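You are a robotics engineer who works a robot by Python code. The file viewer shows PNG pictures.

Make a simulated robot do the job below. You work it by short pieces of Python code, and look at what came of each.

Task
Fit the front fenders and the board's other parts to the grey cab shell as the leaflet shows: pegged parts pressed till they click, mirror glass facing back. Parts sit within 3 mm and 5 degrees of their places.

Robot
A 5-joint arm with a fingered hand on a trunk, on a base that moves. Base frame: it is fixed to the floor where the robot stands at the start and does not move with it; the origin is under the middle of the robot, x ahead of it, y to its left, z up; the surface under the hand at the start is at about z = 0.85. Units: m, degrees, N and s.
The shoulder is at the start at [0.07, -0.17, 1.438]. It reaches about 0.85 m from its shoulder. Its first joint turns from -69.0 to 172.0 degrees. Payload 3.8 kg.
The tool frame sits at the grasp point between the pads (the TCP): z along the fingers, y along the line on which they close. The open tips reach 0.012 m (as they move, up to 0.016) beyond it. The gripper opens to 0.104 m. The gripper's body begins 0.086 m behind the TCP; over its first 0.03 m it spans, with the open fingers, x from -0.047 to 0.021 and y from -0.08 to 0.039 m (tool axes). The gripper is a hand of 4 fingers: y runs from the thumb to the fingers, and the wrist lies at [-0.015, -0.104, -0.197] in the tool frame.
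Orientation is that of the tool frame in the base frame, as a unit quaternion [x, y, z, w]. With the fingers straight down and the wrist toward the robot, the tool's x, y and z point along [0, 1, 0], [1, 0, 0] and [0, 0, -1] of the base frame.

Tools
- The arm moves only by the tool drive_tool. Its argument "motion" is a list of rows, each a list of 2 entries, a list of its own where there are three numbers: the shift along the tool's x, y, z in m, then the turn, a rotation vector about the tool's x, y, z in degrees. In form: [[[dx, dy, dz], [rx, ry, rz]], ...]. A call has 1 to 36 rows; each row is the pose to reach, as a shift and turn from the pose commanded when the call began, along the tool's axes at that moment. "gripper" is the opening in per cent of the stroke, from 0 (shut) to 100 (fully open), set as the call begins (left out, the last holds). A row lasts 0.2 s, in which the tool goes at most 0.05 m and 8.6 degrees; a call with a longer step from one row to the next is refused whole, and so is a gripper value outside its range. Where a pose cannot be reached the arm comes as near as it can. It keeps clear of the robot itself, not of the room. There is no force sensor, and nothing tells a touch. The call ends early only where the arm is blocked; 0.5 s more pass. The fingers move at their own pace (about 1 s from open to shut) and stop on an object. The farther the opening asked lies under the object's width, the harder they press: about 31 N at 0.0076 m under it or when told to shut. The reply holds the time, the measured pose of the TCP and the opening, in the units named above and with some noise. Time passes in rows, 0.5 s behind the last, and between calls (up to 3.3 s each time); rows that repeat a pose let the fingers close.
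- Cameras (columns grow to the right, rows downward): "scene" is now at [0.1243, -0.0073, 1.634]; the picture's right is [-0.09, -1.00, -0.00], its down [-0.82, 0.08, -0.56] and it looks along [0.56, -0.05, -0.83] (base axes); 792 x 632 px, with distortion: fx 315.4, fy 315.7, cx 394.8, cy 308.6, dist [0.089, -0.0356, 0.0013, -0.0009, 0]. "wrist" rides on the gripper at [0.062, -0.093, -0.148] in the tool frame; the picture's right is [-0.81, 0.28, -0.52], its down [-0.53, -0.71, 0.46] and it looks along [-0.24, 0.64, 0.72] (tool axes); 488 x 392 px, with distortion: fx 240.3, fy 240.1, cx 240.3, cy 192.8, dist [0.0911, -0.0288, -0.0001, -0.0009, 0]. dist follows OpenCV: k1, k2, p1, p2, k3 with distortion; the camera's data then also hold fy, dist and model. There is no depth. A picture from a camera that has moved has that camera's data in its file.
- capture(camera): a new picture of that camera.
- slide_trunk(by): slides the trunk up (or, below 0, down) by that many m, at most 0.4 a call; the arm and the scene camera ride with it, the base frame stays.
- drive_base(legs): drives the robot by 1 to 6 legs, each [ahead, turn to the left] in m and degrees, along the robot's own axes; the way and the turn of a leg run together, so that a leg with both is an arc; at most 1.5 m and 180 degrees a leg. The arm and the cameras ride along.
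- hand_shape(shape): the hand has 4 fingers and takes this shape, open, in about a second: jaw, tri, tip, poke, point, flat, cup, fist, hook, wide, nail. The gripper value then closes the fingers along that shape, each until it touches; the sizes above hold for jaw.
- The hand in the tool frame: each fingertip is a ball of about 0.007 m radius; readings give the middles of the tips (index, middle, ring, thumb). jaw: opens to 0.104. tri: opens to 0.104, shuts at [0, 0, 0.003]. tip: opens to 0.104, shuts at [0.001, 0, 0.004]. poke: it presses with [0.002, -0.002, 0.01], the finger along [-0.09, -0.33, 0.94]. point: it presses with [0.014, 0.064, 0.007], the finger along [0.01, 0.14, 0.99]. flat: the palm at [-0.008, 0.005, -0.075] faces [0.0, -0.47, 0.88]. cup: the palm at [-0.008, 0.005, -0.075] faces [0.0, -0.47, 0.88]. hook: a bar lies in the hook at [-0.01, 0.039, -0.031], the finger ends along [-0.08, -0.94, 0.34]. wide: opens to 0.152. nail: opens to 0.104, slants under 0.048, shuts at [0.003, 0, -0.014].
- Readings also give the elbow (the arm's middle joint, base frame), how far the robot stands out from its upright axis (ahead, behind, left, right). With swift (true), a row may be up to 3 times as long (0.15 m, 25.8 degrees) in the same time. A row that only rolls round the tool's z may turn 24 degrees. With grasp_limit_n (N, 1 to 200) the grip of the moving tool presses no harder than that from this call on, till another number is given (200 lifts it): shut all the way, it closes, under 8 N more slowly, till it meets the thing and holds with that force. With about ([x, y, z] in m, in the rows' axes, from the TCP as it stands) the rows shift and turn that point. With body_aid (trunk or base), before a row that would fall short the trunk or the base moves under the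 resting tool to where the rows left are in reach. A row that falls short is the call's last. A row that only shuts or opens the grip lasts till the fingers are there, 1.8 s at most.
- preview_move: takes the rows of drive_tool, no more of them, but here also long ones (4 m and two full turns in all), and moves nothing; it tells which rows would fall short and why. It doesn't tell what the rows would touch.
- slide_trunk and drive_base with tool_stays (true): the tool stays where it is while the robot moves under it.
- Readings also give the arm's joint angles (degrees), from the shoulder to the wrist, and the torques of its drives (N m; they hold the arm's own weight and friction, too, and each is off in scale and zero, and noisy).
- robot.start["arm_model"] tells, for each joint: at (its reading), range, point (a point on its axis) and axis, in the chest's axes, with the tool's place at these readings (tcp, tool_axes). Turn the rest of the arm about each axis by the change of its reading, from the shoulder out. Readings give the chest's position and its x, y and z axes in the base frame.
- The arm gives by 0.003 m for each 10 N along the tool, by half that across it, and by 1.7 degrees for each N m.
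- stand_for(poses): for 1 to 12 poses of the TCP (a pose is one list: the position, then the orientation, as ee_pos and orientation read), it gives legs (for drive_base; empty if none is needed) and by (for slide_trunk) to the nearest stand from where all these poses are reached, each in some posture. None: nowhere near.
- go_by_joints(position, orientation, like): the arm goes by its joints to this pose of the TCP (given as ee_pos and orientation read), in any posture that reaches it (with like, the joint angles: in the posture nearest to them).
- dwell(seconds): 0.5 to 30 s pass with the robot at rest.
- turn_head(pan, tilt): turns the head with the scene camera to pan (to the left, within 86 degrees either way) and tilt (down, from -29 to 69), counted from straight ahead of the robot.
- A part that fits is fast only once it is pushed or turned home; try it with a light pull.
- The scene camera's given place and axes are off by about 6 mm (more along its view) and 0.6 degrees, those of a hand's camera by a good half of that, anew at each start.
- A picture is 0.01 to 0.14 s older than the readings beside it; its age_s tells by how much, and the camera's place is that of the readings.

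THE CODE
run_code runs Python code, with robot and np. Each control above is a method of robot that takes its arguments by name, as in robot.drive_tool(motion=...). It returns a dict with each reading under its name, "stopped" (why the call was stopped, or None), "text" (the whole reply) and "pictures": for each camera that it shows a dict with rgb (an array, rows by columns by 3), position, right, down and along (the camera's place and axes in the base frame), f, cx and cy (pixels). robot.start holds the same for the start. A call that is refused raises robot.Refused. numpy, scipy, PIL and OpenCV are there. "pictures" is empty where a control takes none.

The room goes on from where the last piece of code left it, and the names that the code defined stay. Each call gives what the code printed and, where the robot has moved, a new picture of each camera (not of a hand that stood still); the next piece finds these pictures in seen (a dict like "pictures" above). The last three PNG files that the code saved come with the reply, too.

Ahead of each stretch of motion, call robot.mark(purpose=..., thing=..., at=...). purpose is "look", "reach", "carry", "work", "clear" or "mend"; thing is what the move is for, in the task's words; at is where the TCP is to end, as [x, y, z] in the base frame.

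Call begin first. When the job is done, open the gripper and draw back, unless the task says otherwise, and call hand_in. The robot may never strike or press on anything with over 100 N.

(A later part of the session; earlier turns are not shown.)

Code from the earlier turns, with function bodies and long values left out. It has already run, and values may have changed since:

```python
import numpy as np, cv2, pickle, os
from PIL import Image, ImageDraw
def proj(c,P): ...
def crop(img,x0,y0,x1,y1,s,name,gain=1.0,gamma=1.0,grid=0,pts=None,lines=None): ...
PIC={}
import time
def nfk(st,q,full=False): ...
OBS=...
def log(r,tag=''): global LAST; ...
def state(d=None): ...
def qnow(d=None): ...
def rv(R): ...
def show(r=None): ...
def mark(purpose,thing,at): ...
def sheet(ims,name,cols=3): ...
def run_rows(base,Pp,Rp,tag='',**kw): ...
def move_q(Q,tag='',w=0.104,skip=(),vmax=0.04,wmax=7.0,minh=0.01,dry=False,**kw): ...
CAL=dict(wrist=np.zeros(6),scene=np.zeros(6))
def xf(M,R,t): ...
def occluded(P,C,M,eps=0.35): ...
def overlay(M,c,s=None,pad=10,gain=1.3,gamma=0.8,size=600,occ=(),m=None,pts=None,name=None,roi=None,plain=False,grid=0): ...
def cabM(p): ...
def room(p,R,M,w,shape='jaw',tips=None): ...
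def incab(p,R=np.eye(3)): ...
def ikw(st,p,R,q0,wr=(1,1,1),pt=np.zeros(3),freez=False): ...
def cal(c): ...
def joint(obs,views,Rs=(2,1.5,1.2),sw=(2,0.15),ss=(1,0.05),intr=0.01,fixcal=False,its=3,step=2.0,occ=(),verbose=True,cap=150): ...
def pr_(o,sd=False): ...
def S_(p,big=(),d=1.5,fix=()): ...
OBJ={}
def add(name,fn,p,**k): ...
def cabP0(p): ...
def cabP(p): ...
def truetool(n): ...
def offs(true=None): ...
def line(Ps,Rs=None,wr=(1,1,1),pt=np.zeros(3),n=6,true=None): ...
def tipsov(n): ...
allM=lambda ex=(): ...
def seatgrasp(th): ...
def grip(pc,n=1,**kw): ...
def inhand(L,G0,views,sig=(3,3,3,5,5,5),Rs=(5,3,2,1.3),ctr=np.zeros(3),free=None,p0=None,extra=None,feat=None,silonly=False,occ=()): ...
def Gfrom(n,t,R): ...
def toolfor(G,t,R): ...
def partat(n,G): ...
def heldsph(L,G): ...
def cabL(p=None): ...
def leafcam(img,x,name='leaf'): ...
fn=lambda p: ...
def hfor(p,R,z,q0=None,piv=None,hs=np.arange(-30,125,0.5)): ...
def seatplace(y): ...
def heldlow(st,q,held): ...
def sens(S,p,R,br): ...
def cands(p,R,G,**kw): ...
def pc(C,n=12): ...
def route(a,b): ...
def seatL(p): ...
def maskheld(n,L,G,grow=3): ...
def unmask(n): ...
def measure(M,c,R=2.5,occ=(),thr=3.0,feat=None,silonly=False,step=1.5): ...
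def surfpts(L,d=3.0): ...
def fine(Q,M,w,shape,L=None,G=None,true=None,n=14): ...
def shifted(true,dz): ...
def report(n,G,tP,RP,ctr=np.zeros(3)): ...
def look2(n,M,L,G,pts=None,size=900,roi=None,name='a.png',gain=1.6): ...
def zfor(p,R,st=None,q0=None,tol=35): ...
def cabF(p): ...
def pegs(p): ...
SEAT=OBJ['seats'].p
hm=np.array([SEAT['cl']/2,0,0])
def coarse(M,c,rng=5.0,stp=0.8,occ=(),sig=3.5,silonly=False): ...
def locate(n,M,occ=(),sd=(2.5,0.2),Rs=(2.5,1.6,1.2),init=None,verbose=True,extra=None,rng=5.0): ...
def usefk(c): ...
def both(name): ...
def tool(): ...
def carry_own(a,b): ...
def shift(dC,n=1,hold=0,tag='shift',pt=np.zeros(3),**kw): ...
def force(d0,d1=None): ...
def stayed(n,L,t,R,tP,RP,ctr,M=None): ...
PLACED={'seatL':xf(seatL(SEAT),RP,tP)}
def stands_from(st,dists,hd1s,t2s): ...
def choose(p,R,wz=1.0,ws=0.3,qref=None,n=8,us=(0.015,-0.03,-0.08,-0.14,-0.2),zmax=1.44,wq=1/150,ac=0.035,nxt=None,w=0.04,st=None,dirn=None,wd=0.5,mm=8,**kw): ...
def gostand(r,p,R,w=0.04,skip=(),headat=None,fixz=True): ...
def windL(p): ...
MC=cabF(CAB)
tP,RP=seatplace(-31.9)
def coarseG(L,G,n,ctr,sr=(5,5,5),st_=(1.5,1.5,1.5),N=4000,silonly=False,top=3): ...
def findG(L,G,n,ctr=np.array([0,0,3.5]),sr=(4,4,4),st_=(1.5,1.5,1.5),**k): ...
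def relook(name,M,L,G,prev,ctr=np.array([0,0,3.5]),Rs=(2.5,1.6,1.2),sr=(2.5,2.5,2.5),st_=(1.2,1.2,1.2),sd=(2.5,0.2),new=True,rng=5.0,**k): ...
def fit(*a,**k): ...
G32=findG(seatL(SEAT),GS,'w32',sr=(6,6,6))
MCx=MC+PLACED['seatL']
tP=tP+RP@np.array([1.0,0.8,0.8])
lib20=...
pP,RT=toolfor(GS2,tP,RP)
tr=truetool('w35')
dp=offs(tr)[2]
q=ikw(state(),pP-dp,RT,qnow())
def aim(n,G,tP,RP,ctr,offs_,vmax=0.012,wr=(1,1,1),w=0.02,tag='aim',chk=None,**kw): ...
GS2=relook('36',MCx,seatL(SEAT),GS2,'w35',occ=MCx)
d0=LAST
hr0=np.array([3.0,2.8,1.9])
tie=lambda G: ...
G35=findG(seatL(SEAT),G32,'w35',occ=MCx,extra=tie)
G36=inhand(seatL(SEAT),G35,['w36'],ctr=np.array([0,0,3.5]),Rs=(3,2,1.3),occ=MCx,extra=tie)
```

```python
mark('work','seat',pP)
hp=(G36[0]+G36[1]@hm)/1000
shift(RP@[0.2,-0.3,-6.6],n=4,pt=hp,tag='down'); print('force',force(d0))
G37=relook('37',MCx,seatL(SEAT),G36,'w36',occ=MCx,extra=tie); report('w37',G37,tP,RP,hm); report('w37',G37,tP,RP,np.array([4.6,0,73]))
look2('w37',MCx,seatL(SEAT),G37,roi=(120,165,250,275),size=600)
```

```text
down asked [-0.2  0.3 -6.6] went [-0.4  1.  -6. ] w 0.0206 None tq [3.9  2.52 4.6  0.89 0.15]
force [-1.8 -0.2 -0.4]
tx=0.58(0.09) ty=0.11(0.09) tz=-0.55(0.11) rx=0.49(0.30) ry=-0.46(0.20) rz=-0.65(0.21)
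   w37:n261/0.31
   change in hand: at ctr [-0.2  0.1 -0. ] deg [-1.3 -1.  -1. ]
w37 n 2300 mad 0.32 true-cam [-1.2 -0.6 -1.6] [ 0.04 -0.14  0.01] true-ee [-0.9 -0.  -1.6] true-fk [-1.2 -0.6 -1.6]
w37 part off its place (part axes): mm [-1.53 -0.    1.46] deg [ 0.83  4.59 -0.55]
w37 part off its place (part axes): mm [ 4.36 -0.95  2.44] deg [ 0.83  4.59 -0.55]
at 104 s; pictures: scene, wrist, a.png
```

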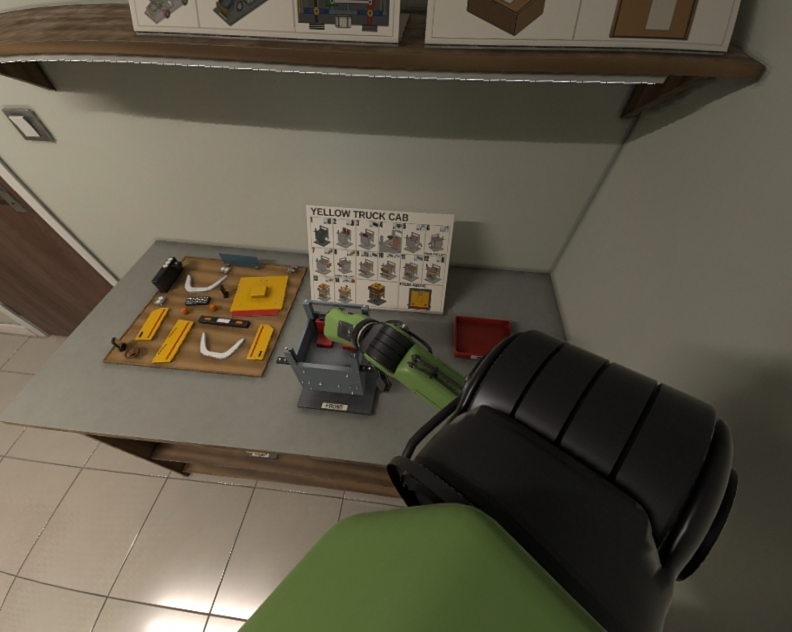

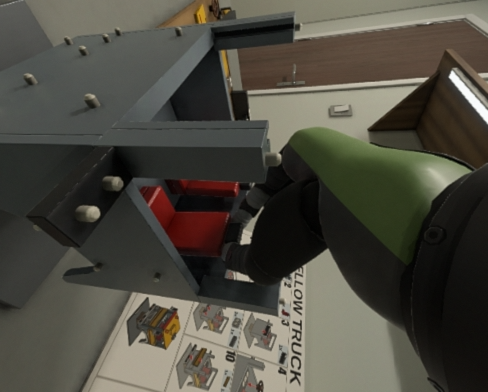

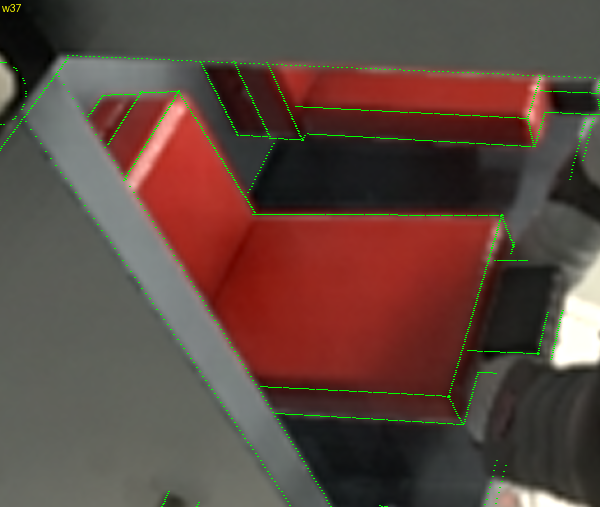

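```python
def steps(ds,pt=np.zeros(3),tag='steps',**kw):
    """rows of cumulative shifts (mm, C axes) in one call"""
    st=state(); q=qnow(); p0,R0=nfk(st,q); Ps=[];Rs=[]
    for d in ds:
        q=ikw(st,p0+np.array(d,float)/1000,R0,q,pt=pt); p,R=nfk(st,q); Ps.append(p); Rs.append(R)
    r=run_rows((p0,R0),Ps,Rs,tag,**kw); p1,R1=nfk(state(),qnow()); print(tag,'asked',np.round(ds[-1],1),'went',((p1+R1@pt-p0-R0@pt)*1000).round(1),'w',r['gripper_width'],r['stopped']); return r
steps([RP@np.array(d) for d in ([-1.5,0.3,-1.3],[-3,0.6,-2.5],[-4.0,0.9,-4],[-4.0,0.9,-6.5])],tag='press'); print('force',force(d0))
hr0=np.array([3.0,2.8,1.9]); tie2=lambda G:(G[0]+G[1]@[4.6,0,73]-hr0)/0.5
G38=relook('38',MCx,seatL(SEAT),G37,'w37',occ=MCx,extra=tie2,sr=(4,4,4)); report('w38',G38,tP,RP,hm); report('w38',G38,tP,RP,np.array([4.6,0,73]))
G38b=inhand(seatL(SEAT),Gfrom('w38',tP,RP),['w38'],Rs=(2.5,1.6,1.2),sig=(0.7,0.7,0.7,1,1,1),occ=MCx); report('w38',G38b,tP,RP,hm)
look2('w38',MCx,seatL(SEAT),G38b,roi=(120,165,250,275),size=600)
```

```text
press asked [ 4.  -0.9 -6.5] went [ 5.3 -2.5 -3.5] w 0.0199 None
force [-1.2 -0.3 -4.7]
tx=-0.62(0.15) ty=0.69(0.21) tz=0.42(0.35) rx=1.97(0.34) ry=0.69(0.34) rz=-0.13(0.26)
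   w38:n248/0.28
   change in hand: at ctr [ 0.   0.3 -0. ] deg [-1.3  3.8  0.1]
w38 n 2348 mad 0.34 true-cam [-1.7  0.1 -0.9] [ 0.17 -0.18  0.03] true-ee [-1.5  1.2 -1.1] true-fk [-1.7  0.1 -0.9]
w38 part off its place (part axes): mm [-1.76 -0.43 -0.36] deg [-0.8   1.08  0.51]
w38 part off its place (part axes): mm [-0.39  0.47 -0.09] deg [-0.8   1.08  0.51]
tx=-0.27(0.19) ty=-0.42(0.25) tz=0.35(0.41) rx=-0.71(0.33) ry=-0.76(0.35) rz=0.16(0.26)
   w38:n244/0.31
w38 part off its place (part axes): mm [-1.46 -0.23 -0.24] deg [-0.57  0.8   0.37]
at 105 s; pictures: scene, wrist, a.png
```

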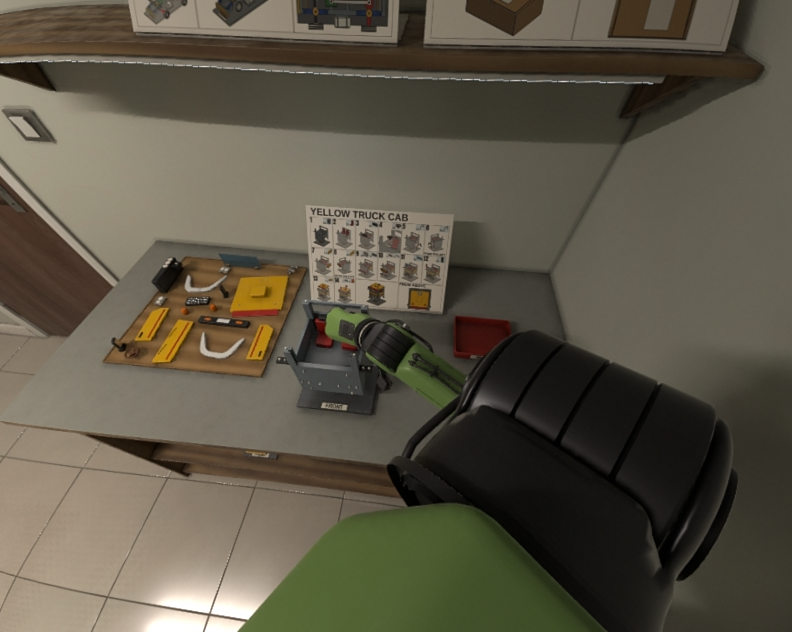

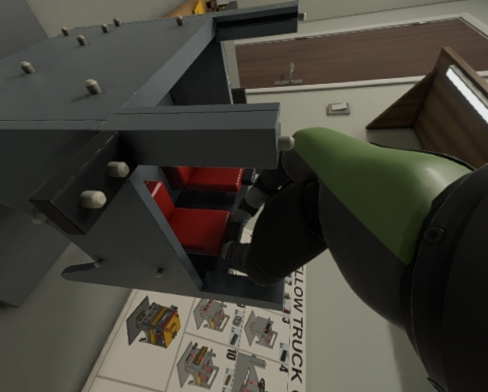

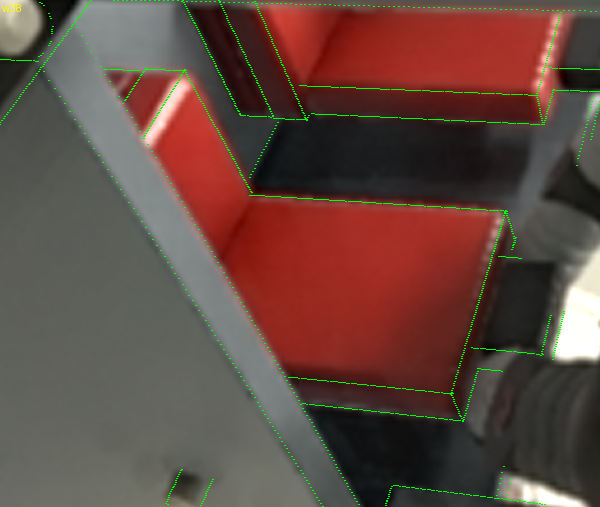

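```python
t38,R38=partat('w38',G38b)
steps([(0,0,2.5),(0,0,3),(0,0,5.5),(0,0,8)],tag='pull',gripper=0,grasp_limit_n=1.5); print('force',force(d0),LAST['fingertips'][::3])
relook('39',MCx,None,None,'w38'); print((truetool('w39')[0]-truetool('w38')[0])*1000)
G39=findG(seatL(SEAT),Gfrom('w39',t38,R38),'w39',occ=MCx,sr=(1.5,1.5,1.5),st_=(2,2,2)); report('w39',G39,tP,RP,hm)
look2('w39',MCx,seatL(SEAT),G39,roi=(120,165,250,275),size=600)
```

```text
pull asked [0 0 8] went [-3.1 -0.   2.9] w 0.0206 None
force [-1.1 -1.8  1.3] [[0.0006, 0.0191, 0.0039], [-0.0009, -0.0153, 0.0028]]
w39 n 2459 mad 0.33 true-cam [-0.8  0.5 -0.6] [ 0.09 -0.17 -0.  ] true-ee [-1.8  0.9 -1. ] true-fk [-0.8  0.5 -0.6]
[-2.1512  0.3211  3.2726]
tx=-0.78(0.24) ty=0.93(0.31) tz=0.49(0.54) rx=1.13(0.35) ry=0.29(0.44) rz=-0.34(0.31)
   w39:n276/0.25
   change in hand: at ctr [-0.1 -0.   0. ] deg [0.4 0.5 0.1]
w39 part off its place (part axes): mm [-0.82 -0.01 -0.08] deg [-0.38  0.25  0.1 ]
at 107 s; pictures: scene, wrist, a.png
```

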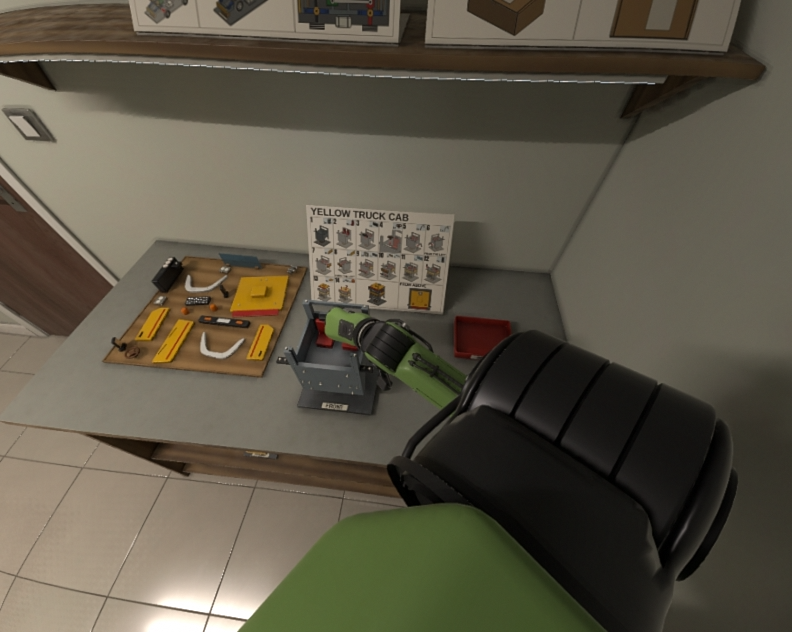

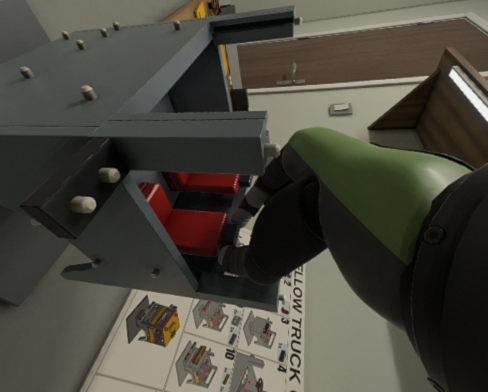

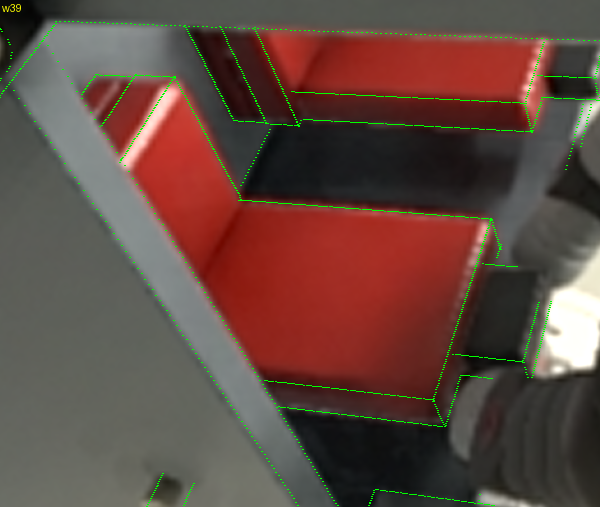

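```python
steps([(0.7,0,-3),(1.0,0,-6),(0.7,0,-10),(0.3,0,-13.5)],tag='press'); print('force',force(d0))
relook('40',MCx,None,None,'w39'); G40=findG(seatL(SEAT),Gfrom('w40',t38,R38),'w40',occ=MCx,sr=(1.5,1.5,1.5),st_=(1.5,1.5,1.5)); report('w40',G40,tP,RP,hm)
tr=truetool('w40'); print((tr[0]-truetool('w38')[0])*1000)
PLACED['seatR']=xf(seatL(SEAT),*seatplace(-31.9)[::-1]); MCx=MC+PLACED['seatL']+PLACED['seatR']
mark('clear','seat',tr[0]+[-0.01,0.03,0.10])
steps([(0,0,5),(0,0,9),(0,0,13),(0,0,20)],tag='up',gripper=23,grasp_limit_n=200)
Q=line([tool()[0]+[-0.0,0.03,0.085]])
r=fine(Q,MCx,24,'tip'); assert min(r.values())>2
move_q(Q,'out',w=0.03,skip=('cab',),vmax=0.025)
relook('41',MCx+allM(('cab',)),None,None,'w40')
overlay(MCx,'w41',roi=(0,0,300,392),size=800,gain=1.6,name='a.png')
```

```text
press asked [  0.3   0.  -13.5] went [-0.4 -0.1 -5.3] w 0.021 None
force [  0.7   1.1 -11.7]
w40 n 2454 mad 0.35 true-cam [-0.1  1.1 -0.5] [ 0.06 -0.27  0.04] true-ee [-1.5  1.2 -1.4] true-fk [-0.1  1.1 -0.5]
tx=-0.75(0.30) ty=0.55(0.37) tz=0.72(0.63) rx=1.36(0.36) ry=1.13(0.58) rz=-0.16(0.41)
   w40:n220/0.30
   change in hand: at ctr [-0.2  0.   0.4] deg [0.2 0.9 0. ]
w40 part off its place (part axes): mm [-0.81 -0.09 -0.09] deg [-0.42 -0.07  0.24]
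[-1.8262  0.905  -1.912 ]
up asked [ 0  0 20] went [ 2.5  0.6 14.3] w 0.0232 None
orientation left over (tool axes) [ 1.32 -1.51  0.97]
room {'index': 4.5, 'middle': 23.0, 'ring': 21.4, 'thumb': 1.0, 'palm': 25.6, 'wrist': 39.7, 'cam': 54.0}
Traceback (most recent call last):
  File "code88", line 9, in <module>
    r=fine(Q,MCx,24,'tip'); assert min(r.values())>2
                                   ^^^^^^^^^^^^^^^^^
AssertionError
at 109 s; pictures: scene, wrist
```

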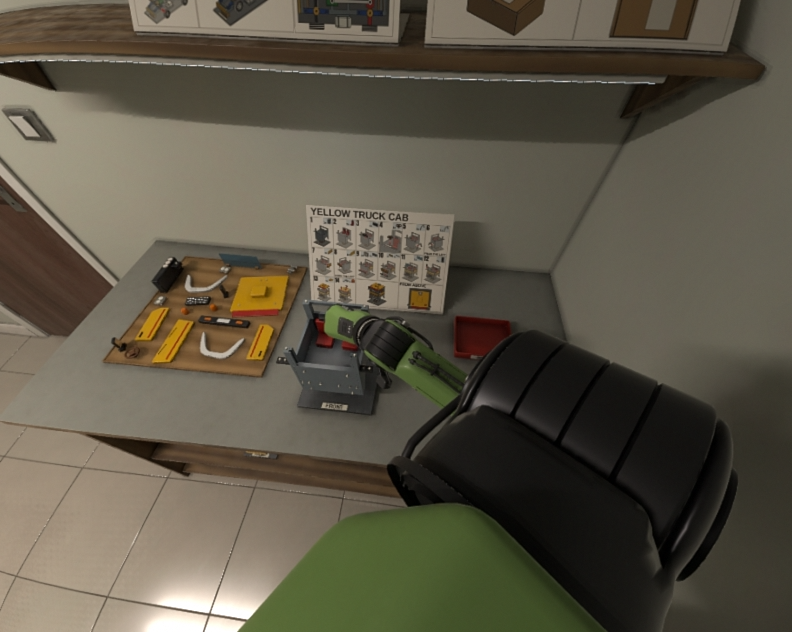

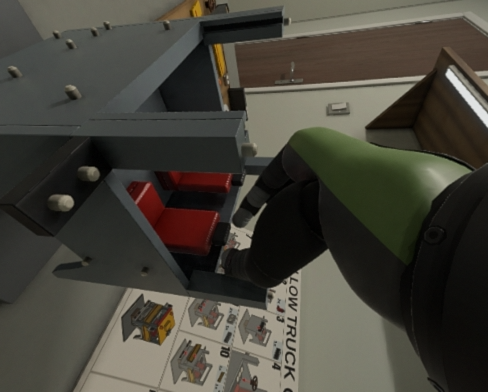

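```python
relook('41',MCx,None,None,'w40'); tr=truetool('w41'); print(room(tr[0]*1000,tr[1],MCx,24,'tip'))
Q=line([tr[0]+[-0.01,0.002,0.018],tr[0]+[-0.005,0.03,0.085]],true=tr)
r=fine(Q,MCx,24,'tip',true=tr); assert min(r.values())>0.5
move_q(Q,'out',w=0.03,skip=('cab',),vmax=0.025)
relook('42',MCx+allM(('cab',)),None,None,'w40')
overlay(MCx,'w42',roi=(0,0,300,392),size=800,gain=1.6,name='a.png')
for n in ('w35','w37','w38'): maskheld(n,seatL(SEAT),Gfrom(n,t38,R38),grow=8)
o=OBJ['cab']; o.fn=cabF; o.p.update(d1x=97,d1z=1011.5,f1z=972); o.p0=dict(o.p)
VW=['w0','w2','w6','w8','w9','w14','w15','w27','w29','w30','w34','w35','w38','w42','s0','s1','s2','s6','s9','s14','s34']; o.skip-={'w27'}
t=time.time(); joint(list(OBJ.values()),VW,Rs=(3,1.8,1.2),its=2,cap=400,verbose=False,occ=PLACED['seatL']); print(time.time()-t); CAB=OBJ['cab'].p; MC=cabF(CAB); pr_(o); pr_(OBJ['dash']); print(CAL)
overlay(MC,'w35',roi=(0,0,300,330),size=1100,gain=1.6,name='b.png')
```

```text
w41 n 2638 mad 0.33 true-cam [-2.6 -0.3 -2.2] [ 0.14 -0.12 -0.01] true-ee [-1.7  0.7 -1.6] true-fk [-2.6 -0.3 -2.2]
{'index': 2.5, 'middle': 25.4, 'ring': 22.0, 'thumb': 3.1, 'palm': 22.3, 'wrist': 37.1, 'cam': 55.0}
orientation left over (tool axes) [ 1.12 -1.25  0.8 ]
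room {'index': 2.5, 'middle': 25.4, 'ring': 22.0, 'thumb': 3.1, 'palm': 22.3, 'wrist': 37.1, 'cam': 55.0}
6 rows {'hand': 0.2, 'at': 0.0, 'arm': 0.068, 'self': 0.077, 'qm': 12.6} every row is in reach
t 110.7 stop None | st [ 0.0109 -0.8226 52.1927  1.4576] q [ -3.6  18.8 131.3 -66.8 -39. ] 
  tcp [ 0.5328 -0.5998  1.146 ] y [0.0492 0.9962 0.0716] z [ 0.7736  0.0074 -0.6336] w 0.0243 tip
w42 n 3350 mad 0.28 true-cam [-2.6 -0.1 -1.8] [ 0.05 -0.13  0.04] true-ee [-1.5 -0.3 -0.8] true-fk [-2.6 -0.1 -1.8]
46.11484169960022
cab u=420.8 v=-592.4 yaw=-0.6 W=74.9 L=140.0 tw=5.6 zt=1028.7 zb=908.8 zp=1084.6 a0=13.2 a1=51.1 za=963.6 fpl=14.0 fpw=14.5 rpl=13.9 rpw=14.7 m0=0.2 m1=13.6 mw=103.9 mz0=1030.6 mz1=1036.9 s0=0.0 s1=2.9 s2=7.2 s3=14.0 sw=60.4 tf=9.9 ztf=1028.5 tr=6.0 ztr=1042.6 bl=5.7 bz=1074.7 zf=972.2 b0=-23.9 b1=164.1 bw=95.9 bz1=857.0 ph=3.4 rx=133.6 ry=66.9 fx=8.0 fy=70.1 mx=7.7 my1=96.5 my2=84.3 sx=101.6 sy1=43.2 sy2=21.2 d1x=97.6 d1z=1010.9 d2x=33.0 d2z=1003.8 f1x=92.8 f1z=971.4 f2x=48.4 f2z=966.5 ly1=64.5 ly2=47.2 lz=956.0 gy=22.3 gz=955.2 by=49.9 buz=921.8 py1=47.6 pz1=1011.0 py2=-48.6 pz2=1011.4 dx=25.0 dy1=40.2 dy2=-24.3 pr=2.2 pl=4.8 pc=0.9
dash u=776.1 v=36.0 yaw=-87.5 z=851.5 T=18.8 L=111.3 H=54.9 bl=20.4 by=32.4 bw=23.2 b0=35.5 b1=46.8 dy=28.6 dd=15.0 dr=6.6 px=22.8
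{'wrist': array([-0.1109,  1.1095,  0.567 ,  0.3457,  0.3078, -0.1018,  0.0006, -0.0027, -0.0029, -0.003 ]), 'scene': array([ 5.3947,  8.2439, 10.5641, -0.4594,  0.2511,  0.4675, -0.0007, -0.0012, -0.0013,  0.0027])}
at 111 s; pictures: scene, wrist, a.png, b.png
```

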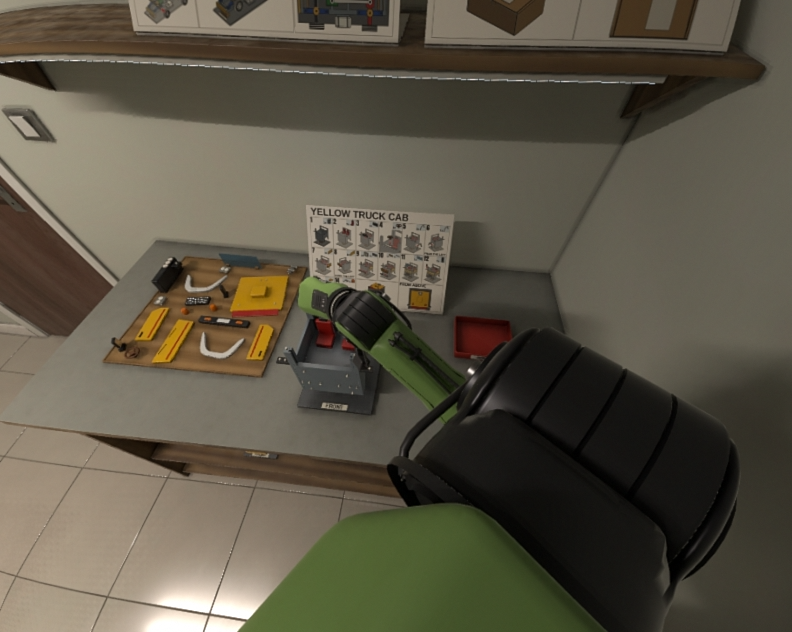

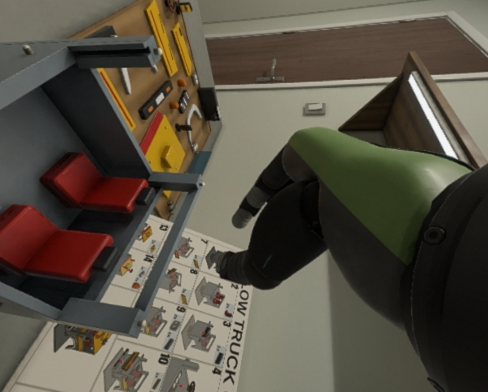

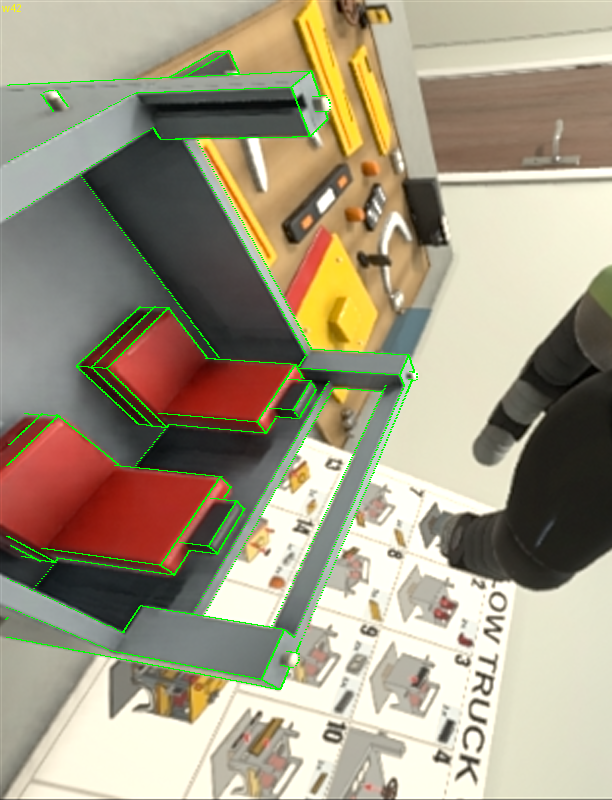

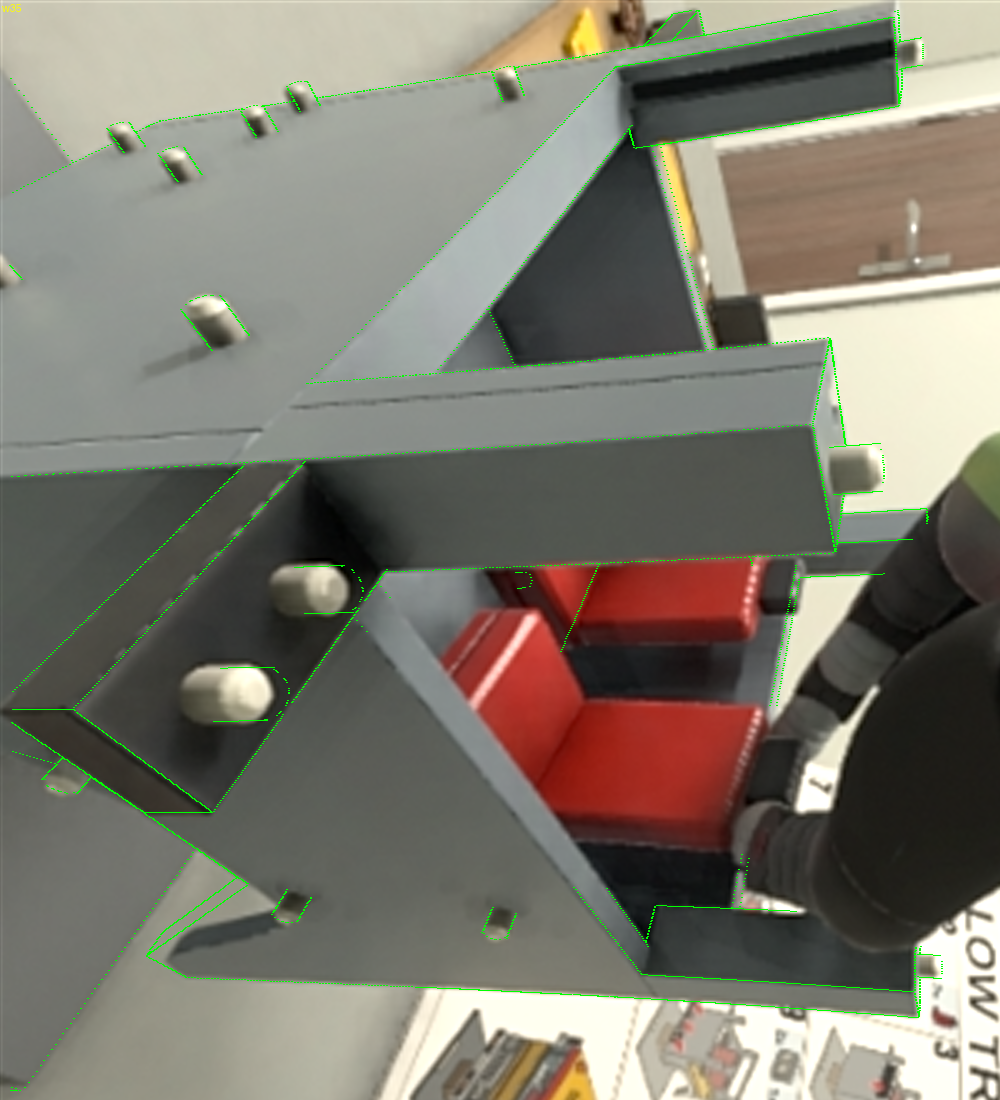

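```python
import glob, os
for f in sorted(glob.glob('/workdir/lib*.py'),key=lambda s:int(''.join(c for c in os.path.basename(s) if c.isdigit()))):
    print(f,os.path.getsize(f))
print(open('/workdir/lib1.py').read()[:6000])
```

```text
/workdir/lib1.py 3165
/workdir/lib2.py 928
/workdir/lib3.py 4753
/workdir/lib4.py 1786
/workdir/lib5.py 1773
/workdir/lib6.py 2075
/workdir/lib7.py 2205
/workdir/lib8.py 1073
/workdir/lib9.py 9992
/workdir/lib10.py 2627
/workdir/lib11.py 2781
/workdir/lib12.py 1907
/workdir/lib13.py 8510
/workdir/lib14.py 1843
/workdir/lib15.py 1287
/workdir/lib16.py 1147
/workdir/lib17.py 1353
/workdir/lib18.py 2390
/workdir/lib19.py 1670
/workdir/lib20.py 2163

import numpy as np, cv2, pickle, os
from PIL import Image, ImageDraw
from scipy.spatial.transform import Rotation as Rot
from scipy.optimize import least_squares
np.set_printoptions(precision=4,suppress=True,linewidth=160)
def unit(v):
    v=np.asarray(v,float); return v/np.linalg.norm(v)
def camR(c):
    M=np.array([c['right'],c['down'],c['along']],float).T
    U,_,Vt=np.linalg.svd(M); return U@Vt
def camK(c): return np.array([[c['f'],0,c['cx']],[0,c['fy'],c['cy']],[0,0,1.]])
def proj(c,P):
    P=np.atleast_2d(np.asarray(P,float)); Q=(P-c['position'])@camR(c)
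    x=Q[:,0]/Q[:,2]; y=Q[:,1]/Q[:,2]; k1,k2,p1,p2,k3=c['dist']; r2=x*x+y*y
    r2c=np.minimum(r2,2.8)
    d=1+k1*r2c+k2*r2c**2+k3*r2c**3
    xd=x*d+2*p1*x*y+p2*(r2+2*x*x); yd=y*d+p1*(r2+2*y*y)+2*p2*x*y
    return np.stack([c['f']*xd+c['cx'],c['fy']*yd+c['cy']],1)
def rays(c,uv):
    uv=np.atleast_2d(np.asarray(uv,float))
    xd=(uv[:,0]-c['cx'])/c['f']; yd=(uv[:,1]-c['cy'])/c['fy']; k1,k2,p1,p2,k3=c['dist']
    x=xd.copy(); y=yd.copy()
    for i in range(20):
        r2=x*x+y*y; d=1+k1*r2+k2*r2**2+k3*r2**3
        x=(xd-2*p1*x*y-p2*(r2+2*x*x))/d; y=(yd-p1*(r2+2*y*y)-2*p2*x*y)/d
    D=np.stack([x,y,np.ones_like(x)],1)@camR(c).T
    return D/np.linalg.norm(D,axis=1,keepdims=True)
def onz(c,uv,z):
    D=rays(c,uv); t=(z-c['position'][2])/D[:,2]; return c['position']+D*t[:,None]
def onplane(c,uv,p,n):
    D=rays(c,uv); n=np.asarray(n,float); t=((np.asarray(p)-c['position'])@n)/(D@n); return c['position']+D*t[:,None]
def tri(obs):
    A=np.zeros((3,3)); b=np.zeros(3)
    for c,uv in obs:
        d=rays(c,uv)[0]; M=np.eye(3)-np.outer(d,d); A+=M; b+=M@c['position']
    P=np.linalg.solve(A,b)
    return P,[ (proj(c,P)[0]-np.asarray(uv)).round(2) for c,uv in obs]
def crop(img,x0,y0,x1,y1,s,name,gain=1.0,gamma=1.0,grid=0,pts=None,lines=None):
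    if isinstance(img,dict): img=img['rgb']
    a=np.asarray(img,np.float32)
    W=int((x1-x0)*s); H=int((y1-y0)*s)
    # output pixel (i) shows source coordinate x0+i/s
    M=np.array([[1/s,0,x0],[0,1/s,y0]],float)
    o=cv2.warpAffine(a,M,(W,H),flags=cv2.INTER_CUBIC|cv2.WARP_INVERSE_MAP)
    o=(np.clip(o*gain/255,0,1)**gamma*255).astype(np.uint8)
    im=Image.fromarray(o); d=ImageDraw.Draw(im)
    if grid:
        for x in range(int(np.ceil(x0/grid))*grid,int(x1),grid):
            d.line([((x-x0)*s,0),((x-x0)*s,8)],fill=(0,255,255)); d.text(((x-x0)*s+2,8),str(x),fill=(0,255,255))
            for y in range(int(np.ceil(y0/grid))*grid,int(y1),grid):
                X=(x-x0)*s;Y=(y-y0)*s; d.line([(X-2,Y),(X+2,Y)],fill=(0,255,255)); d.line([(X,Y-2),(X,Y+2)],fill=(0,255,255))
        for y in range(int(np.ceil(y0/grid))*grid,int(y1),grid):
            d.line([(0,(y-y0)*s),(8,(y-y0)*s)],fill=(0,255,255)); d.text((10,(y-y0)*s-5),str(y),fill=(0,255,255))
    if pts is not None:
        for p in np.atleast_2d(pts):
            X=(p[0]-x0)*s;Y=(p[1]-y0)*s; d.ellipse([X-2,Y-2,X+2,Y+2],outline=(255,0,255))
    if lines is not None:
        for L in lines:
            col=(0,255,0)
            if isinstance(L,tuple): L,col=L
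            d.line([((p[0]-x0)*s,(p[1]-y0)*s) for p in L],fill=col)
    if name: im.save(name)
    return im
at 111 s; pictures: none, as the robot has not moved
```

```python
import inspect
print(CAB); 
for o in OBJ.values(): pr_(o)
print(list(PIC)); print(VW); print(CAL); print(OBS); print(PLACED.keys())
crop(PIC['s42'],0,0,792,632,1.3,'a.png',1.2,0.85); crop(PIC['w42'],0,0,488,392,2,'b.png',1.2,0.85); show()
```

```text
{'u': 420.7832311564348, 'v': -592.36787687226, 'yaw': -0.5979553985123874, 'W': 74.88380307711671, 'L': 139.96459541778475, 'tw': 5.639198060574003, 'zt': 1028.7049833111228, 'zb': 908.839684108885, 'zp': 1084.613490742686, 'a0': 13.183644797605286, 'a1': 51.05454621665374, 'za': 963.6105203875846, 'fpl': 13.977497022952477, 'fpw': 14.504986474384665, 'rpl': 13.93707206875406, 'rpw': 14.673730948544739, 'm0': 0.17438256532974947, 'm1': 13.592235893648569, 'mw': 103.87163960687624, 'mz0': 1030.5960338868683, 'mz1': 1036.9435659623643, 's0': 0.03001028757806099, 's1': 2.928834775280597, 's2': 7.241115184190487, 's3': 13.986894259855635, 'sw': 60.36341842011906, 'tf': 9.862160476452697, 'ztf': 1028.511180283076, 'tr': 6.0107767801542105, 'ztr': 1042.5689225443218, 'bl': 5.739760919212057, 'bz': 1074.733832983836, 'zf': 972.2217133300535, 'b0': -23.92441039922675, 'b1': 164.06522960007626, 'bw': 95.90202087518978, 'bz1': 856.976194923332, 'ph': 3.3539576918254568, 'rx': 133.60947117965213, 'ry': 66.90735743656437, 'fx': 8.032023603401623, 'fy': 70.10882138082717, 'mx': 7.724655872705947, 'my1': 96.51475120498121, 'my2': 84.33099266270308, 'sx': 101.58001774867657, 'sy1': 43.1876949103065, 'sy2': 21.244164475205878, 'd1x': 97.56313080221571, 'd1z': 1010.901247792954, 'd2x': 32.96349615010449, 'd2z': 1003.8, 'f1x': 92.75932693701706, 'f1z': 971.4159981089604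, 'f2x': 48.40920513356208, 'f2z': 966.5427850985719, 'ly1': 64.5154313804678, 'ly2': 47.2441715011627, 'lz': 955.950679034565, 'gy': 22.298365181856756, 'gz': 955.2430701571565, 'by': 49.911359705972885, 'buz': 921.8, 'py1': 47.61836473996098, 'pz1': 1011.0123562905461, 'py2': -48.62531978363296, 'pz2': 1011.351857318692, 'dx': 24.964857466929708, 'dy1': 40.16391299693581, 'dy2': -24.3, 'pr': 2.194273076708629, 'pl': 4.752654837403462, 'pc': 0.9}
doors u1=600.6 v1=-5.8 yaw1=6.0 u2=570.7 v2=-339.2 yaw2=182.5 z=851.9 L=116.0 H=43.3 t=8.8 cx=13.9 cy=19.9 sx=0.1 sy=-11.5 sl=104.1 sw=5.2 hx=-40.6 hy=11.6 hl=18.9 hw=6.2
panel u=550.8 v=-97.9 yaw=1.9 z=851.9 H=47.3 t=8.9 x0=-66.1 x1=65.8 x2=71.4 x3=-72.2 sy=-10.7 sl=124.2 sw=5.2
bumper u=627.0 v=-206.0 yaw=88.0 z=851.8 L=150.1 H=21.5 t=13.3 wy=-0.1 wl=35.5 ww=11.9 ox=48.0 oy=-0.3 ol=17.6 ow=6.6
grille u=695.1 v=-91.0 yaw=-79.8 z=852.0 L=68.1 H=24.3 t=10.9
lamps u1=840.1 v1=-113.5 yaw1=79.9 u2=685.3 v2=18.6 yaw2=0.2 z=851.7 L=28.5 H=18.2 t=10.7 lx=7.2 ly=2.9 lr=5.6 lz=0.5
roof u=750.7 v=-268.7 yaw=9.5 z=854.6 L=142.0 W=153.4 t=5.5 kx=-3.2 kl=42.7 kw=42.3 kh=21.2 vl=21.4 vw=135.0 vz=5.1 bx=-50.9 by=54.2 hx=53.0 hy=8.9 pz=9.8
dash u=776.1 v=36.0 yaw=-87.5 z=851.5 T=18.8 L=111.3 H=54.9 bl=20.4 by=32.4 bw=23.2 b0=35.5 b1=46.8 dy=28.6 dd=15.0 dr=6.6 px=22.8
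cab u=420.8 v=-592.4 yaw=-0.6 W=74.9 L=140.0 tw=5.6 zt=1028.7 zb=908.8 zp=1084.6 a0=13.2 a1=51.1 za=963.6 fpl=14.0 fpw=14.5 rpl=13.9 rpw=14.7 m0=0.2 m1=13.6 mw=103.9 mz0=1030.6 mz1=1036.9 s0=0.0 s1=2.9 s2=7.2 s3=14.0 sw=60.4 tf=9.9 ztf=1028.5 tr=6.0 ztr=1042.6 bl=5.7 bz=1074.7 zf=972.2 b0=-23.9 b1=164.1 bw=95.9 bz1=857.0 ph=3.4 rx=133.6 ry=66.9 fx=8.0 fy=70.1 mx=7.7 my1=96.5 my2=84.3 sx=101.6 sy1=43.2 sy2=21.2 d1x=97.6 d1z=1010.9 d2x=33.0 d2z=1003.8 f1x=92.8 f1z=971.4 f2x=48.4 f2z=966.5 ly1=64.5 ly2=47.2 lz=956.0 gy=22.3 gz=955.2 by=49.9 buz=921.8 py1=47.6 pz1=1011.0 py2=-48.6 pz2=1011.4 dx=25.0 dy1=40.2 dy2=-24.3 pr=2.2 pl=4.8 pc=0.9
['s0', 'w0', 's1', 'w1', 'w2', 's2', 'w3', 's3', 'w4', 's4', 'w5', 's5', 'w6', 's6', 'w7', 's7', 'w8', 's8', 'w9', 's9', 'w10', 's10', 'w11', 's11', 'w12', 's12', 'w13', 's13', 'w14', 's14', 'w15', 's15', 'w16', 's16', 'w17', 's17', 'w18', 's18', 'w19', 's19', 'w20', 's20', 'w21', 's21', 'w22', 's22', 'w23a', 's23a', 'w23b', 's23b', 'w24', 's24', 'w25', 's25', 'w26', 's26', 'w27', 's27', 'w28', 's28', 'w29', 's29', 'w30', 's30', 'w31', 's31', 'w32', 's32', 'w33', 's33', 'w34', 's34', 'w35', 's35', 'w36', 's36', 'w37', 's37', 'w38', 's38', 'w39', 's39', 'w40', 's40', 'w41', 's41', 'w42', 's42']
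['w0', 'w2', 'w6', 'w8', 'w9', 'w14', 'w15', 'w27', 'w29', 'w30', 'w34', 'w35', 'w38', 'w42', 's0', 's1', 's2', 's6', 's9', 's14', 's34']
{'wrist': array([-0.1109,  1.1095,  0.567 ,  0.3457,  0.3078, -0.1018,  0.0006, -0.0027, -0.0029, -0.003 ]), 'scene': array([ 5.3947,  8.2439, 10.5641, -0.4594,  0.2511,  0.4675, -0.0007, -0.0012, -0.0013,  0.0027])}
{'table': ([0.293, -1.25, 0.0], [0.975, 0.21, 0.848]), 'wall': ([0.965, -2, 0], [2, 2, 3]), 'rwall': ([-2, -2, 0], [2, -1.23, 3]), 'shelf': ([0.72, -1.3, 1.465], [1, 0.25, 1.9]), 'cab': ([0.412, -0.7, 0.85], [0.565, -0.487, 1.09]), 'printer': ([0.38, -1.11, 0.85], [0.55, -0.925, 0.95]), 'tray': ([0.6, -1.13, 0.85], [0.8, -0.92, 0.89]), 'parts': ([0.468, -0.382, 0.85], [0.892, 0.057, 0.93])}
dict_keys(['seatL', 'seatR'])
t 110.7 stop None | st [ 0.0109 -0.8226 52.1927  1.4576] q [ -3.6  18.8 131.3 -66.8 -39. ] 
  tcp [ 0.5328 -0.5998  1.146 ] y [0.0492 0.9962 0.0716] z [ 0.7736  0.0074 -0.6336] w 0.0243 tip
at 111 s; pictures: a.png, b.png
```

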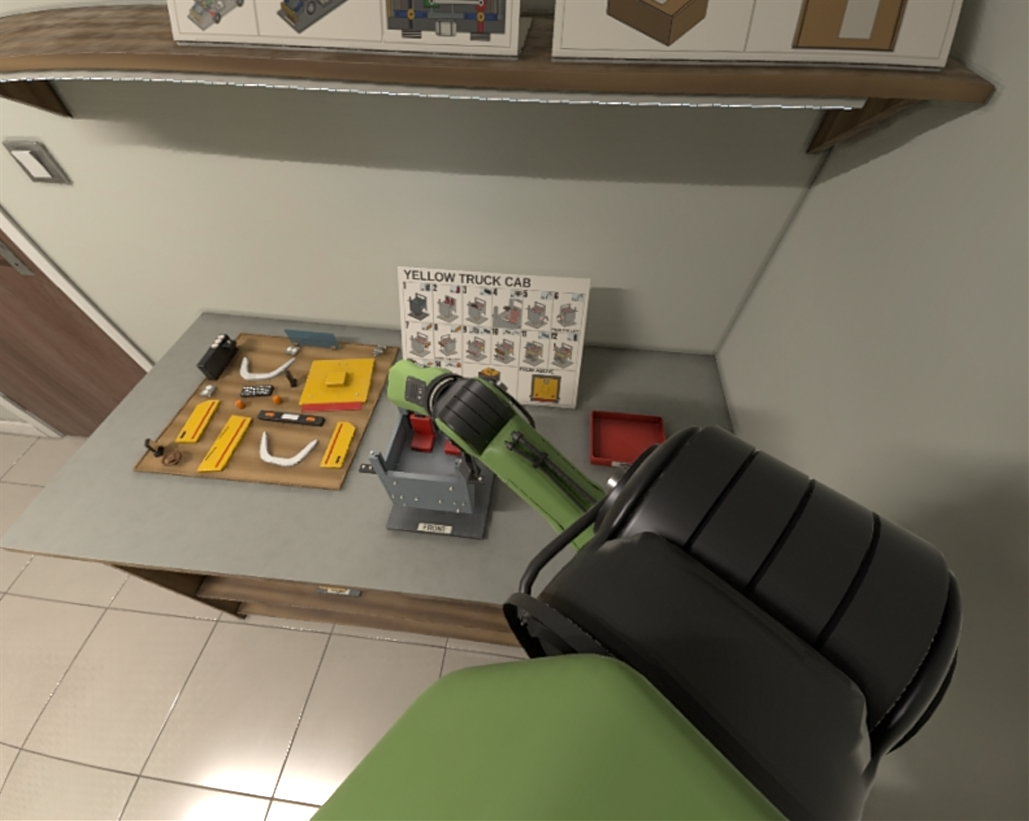

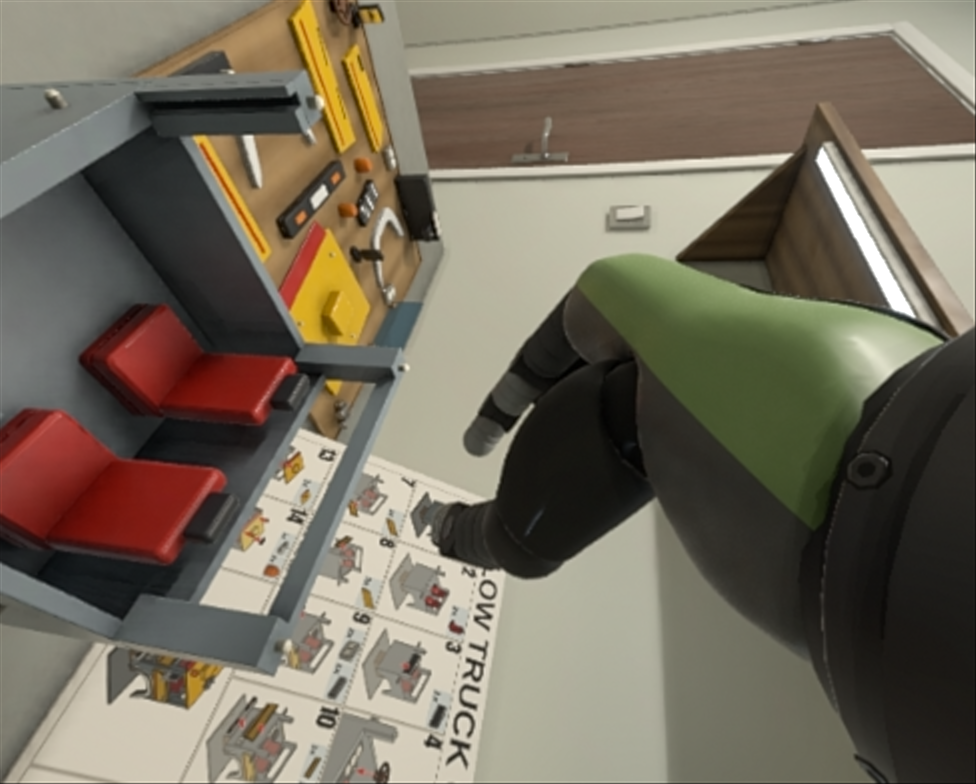

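```python
MC=cabF(CAB); MCx=MC+PLACED['seatL']+PLACED['seatR']
def views_of(P,M=(),names=None,margin=8):
    out=[]
    for n in (names or PIC):
        c=cal(n); v=P/1000-c['position']; d=np.linalg.norm(v)
        if v@c['along']<0.55*d: continue
        uv=proj(c,P/1000)[0]; H,W=c['rgb'].shape[:2]
        if not(margin<uv[0]<W-margin and margin<uv[1]<H-margin): continue
        if c.get('mask') is not None and c['mask'][int(uv[1]),int(uv[0])]: continue
        if len(M) and occluded(P[None],c['position']*1000,M)[0]: continue
        out.append((round(float((v@c['along'])/c['f']*1000),2),n,uv.round(0).tolist(),(-v/d).round(2).tolist()))
    return sorted(out)
for y in (40.2,-24.3):
    P=incab([25,y,978])[0]; print(y,views_of(P,cabM(CAB))[:10])
print(views_of(np.array([776,36,890.]))[:12])
```

```text
40.2 [(1.03, 'w6', [30.0, 288.0], [0.43, -0.27, 0.86]), (1.04, 'w7', [33.0, 289.0], [0.42, -0.27, 0.86]), (1.29, 'w1', [154.0, 262.0], [-0.28, 0.19, 0.94])]
-24.3 [(1.41, 'w1', [201.0, 270.0], [-0.26, 0.36, 0.89])]
[(0.45, 'w31', [91.0, 252.0], [-0.36, 0.59, 0.72]), (0.46, 'w30', [95.0, 243.0], [-0.38, 0.59, 0.72]), (1.42, 'w8', [314.0, 308.0], [-0.24, -0.39, 0.89]), (1.53, 'w13', [29.0, 334.0], [-0.75, -0.2, 0.63]), (1.83, 'w2', [32.0, 72.0], [-0.27, -0.68, 0.68]), (2.63, 's28', [512.0, 259.0], [-0.76, -0.07, 0.64]), (2.63, 's29', [512.0, 259.0], [-0.76, -0.07, 0.64]), (2.63, 's32', [512.0, 259.0], [-0.76, -0.07, 0.64]), (2.72, 's10', [267.0, 362.0], [-0.69, -0.29, 0.66]), (2.72, 's11', [267.0, 362.0], [-0.69, -0.29, 0.66]), (2.72, 's12', [267.0, 362.0], [-0.69, -0.29, 0.66]), (2.72, 's9', [267.0, 362.0], [-0.69, -0.29, 0.66])]
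at 111 s; pictures: none, as the robot has not moved
```

```python
def near(n,P,r_mm,size=450,M=None,gain=1.5,gamma=0.8,pts=None):
    c=cal(n); uv=proj(c,np.asarray(P)/1000)[0]; d=(np.asarray(P)/1000-c['position'])@c['along']; r=r_mm/1000/d*c['f']*1.15
    roi=(uv[0]-r,uv[1]-r,uv[0]+r,uv[1]+r)
    if M is None:
        im=crop(c,*roi,size/(2*r),None,gain,gamma,pts=None if pts is None else proj(c,np.atleast_2d(pts)/1000)); ImageDraw.Draw(im).text((2,2),n,fill=(255,255,0)); return im
    return overlay(M,c,roi=roi,size=size,gain=gain,gamma=gamma,pts=pts)
Pd=np.array([776,36,885.])
sheet([near(n,Pd,75,gain=2.5) for n in ['w31','w30','w8','w2','w13','w42']],'a.png')
Pp=incab([25,10,975])[0]
sheet([near(n,Pp,80,600,gain=1.7) for n in ['w6','w1']]+[near(n,Pp,80,600,M=MC) for n in ['w6','w1']],'b.png',2)
```

```text
at 111 s; pictures: a.png, b.png
```

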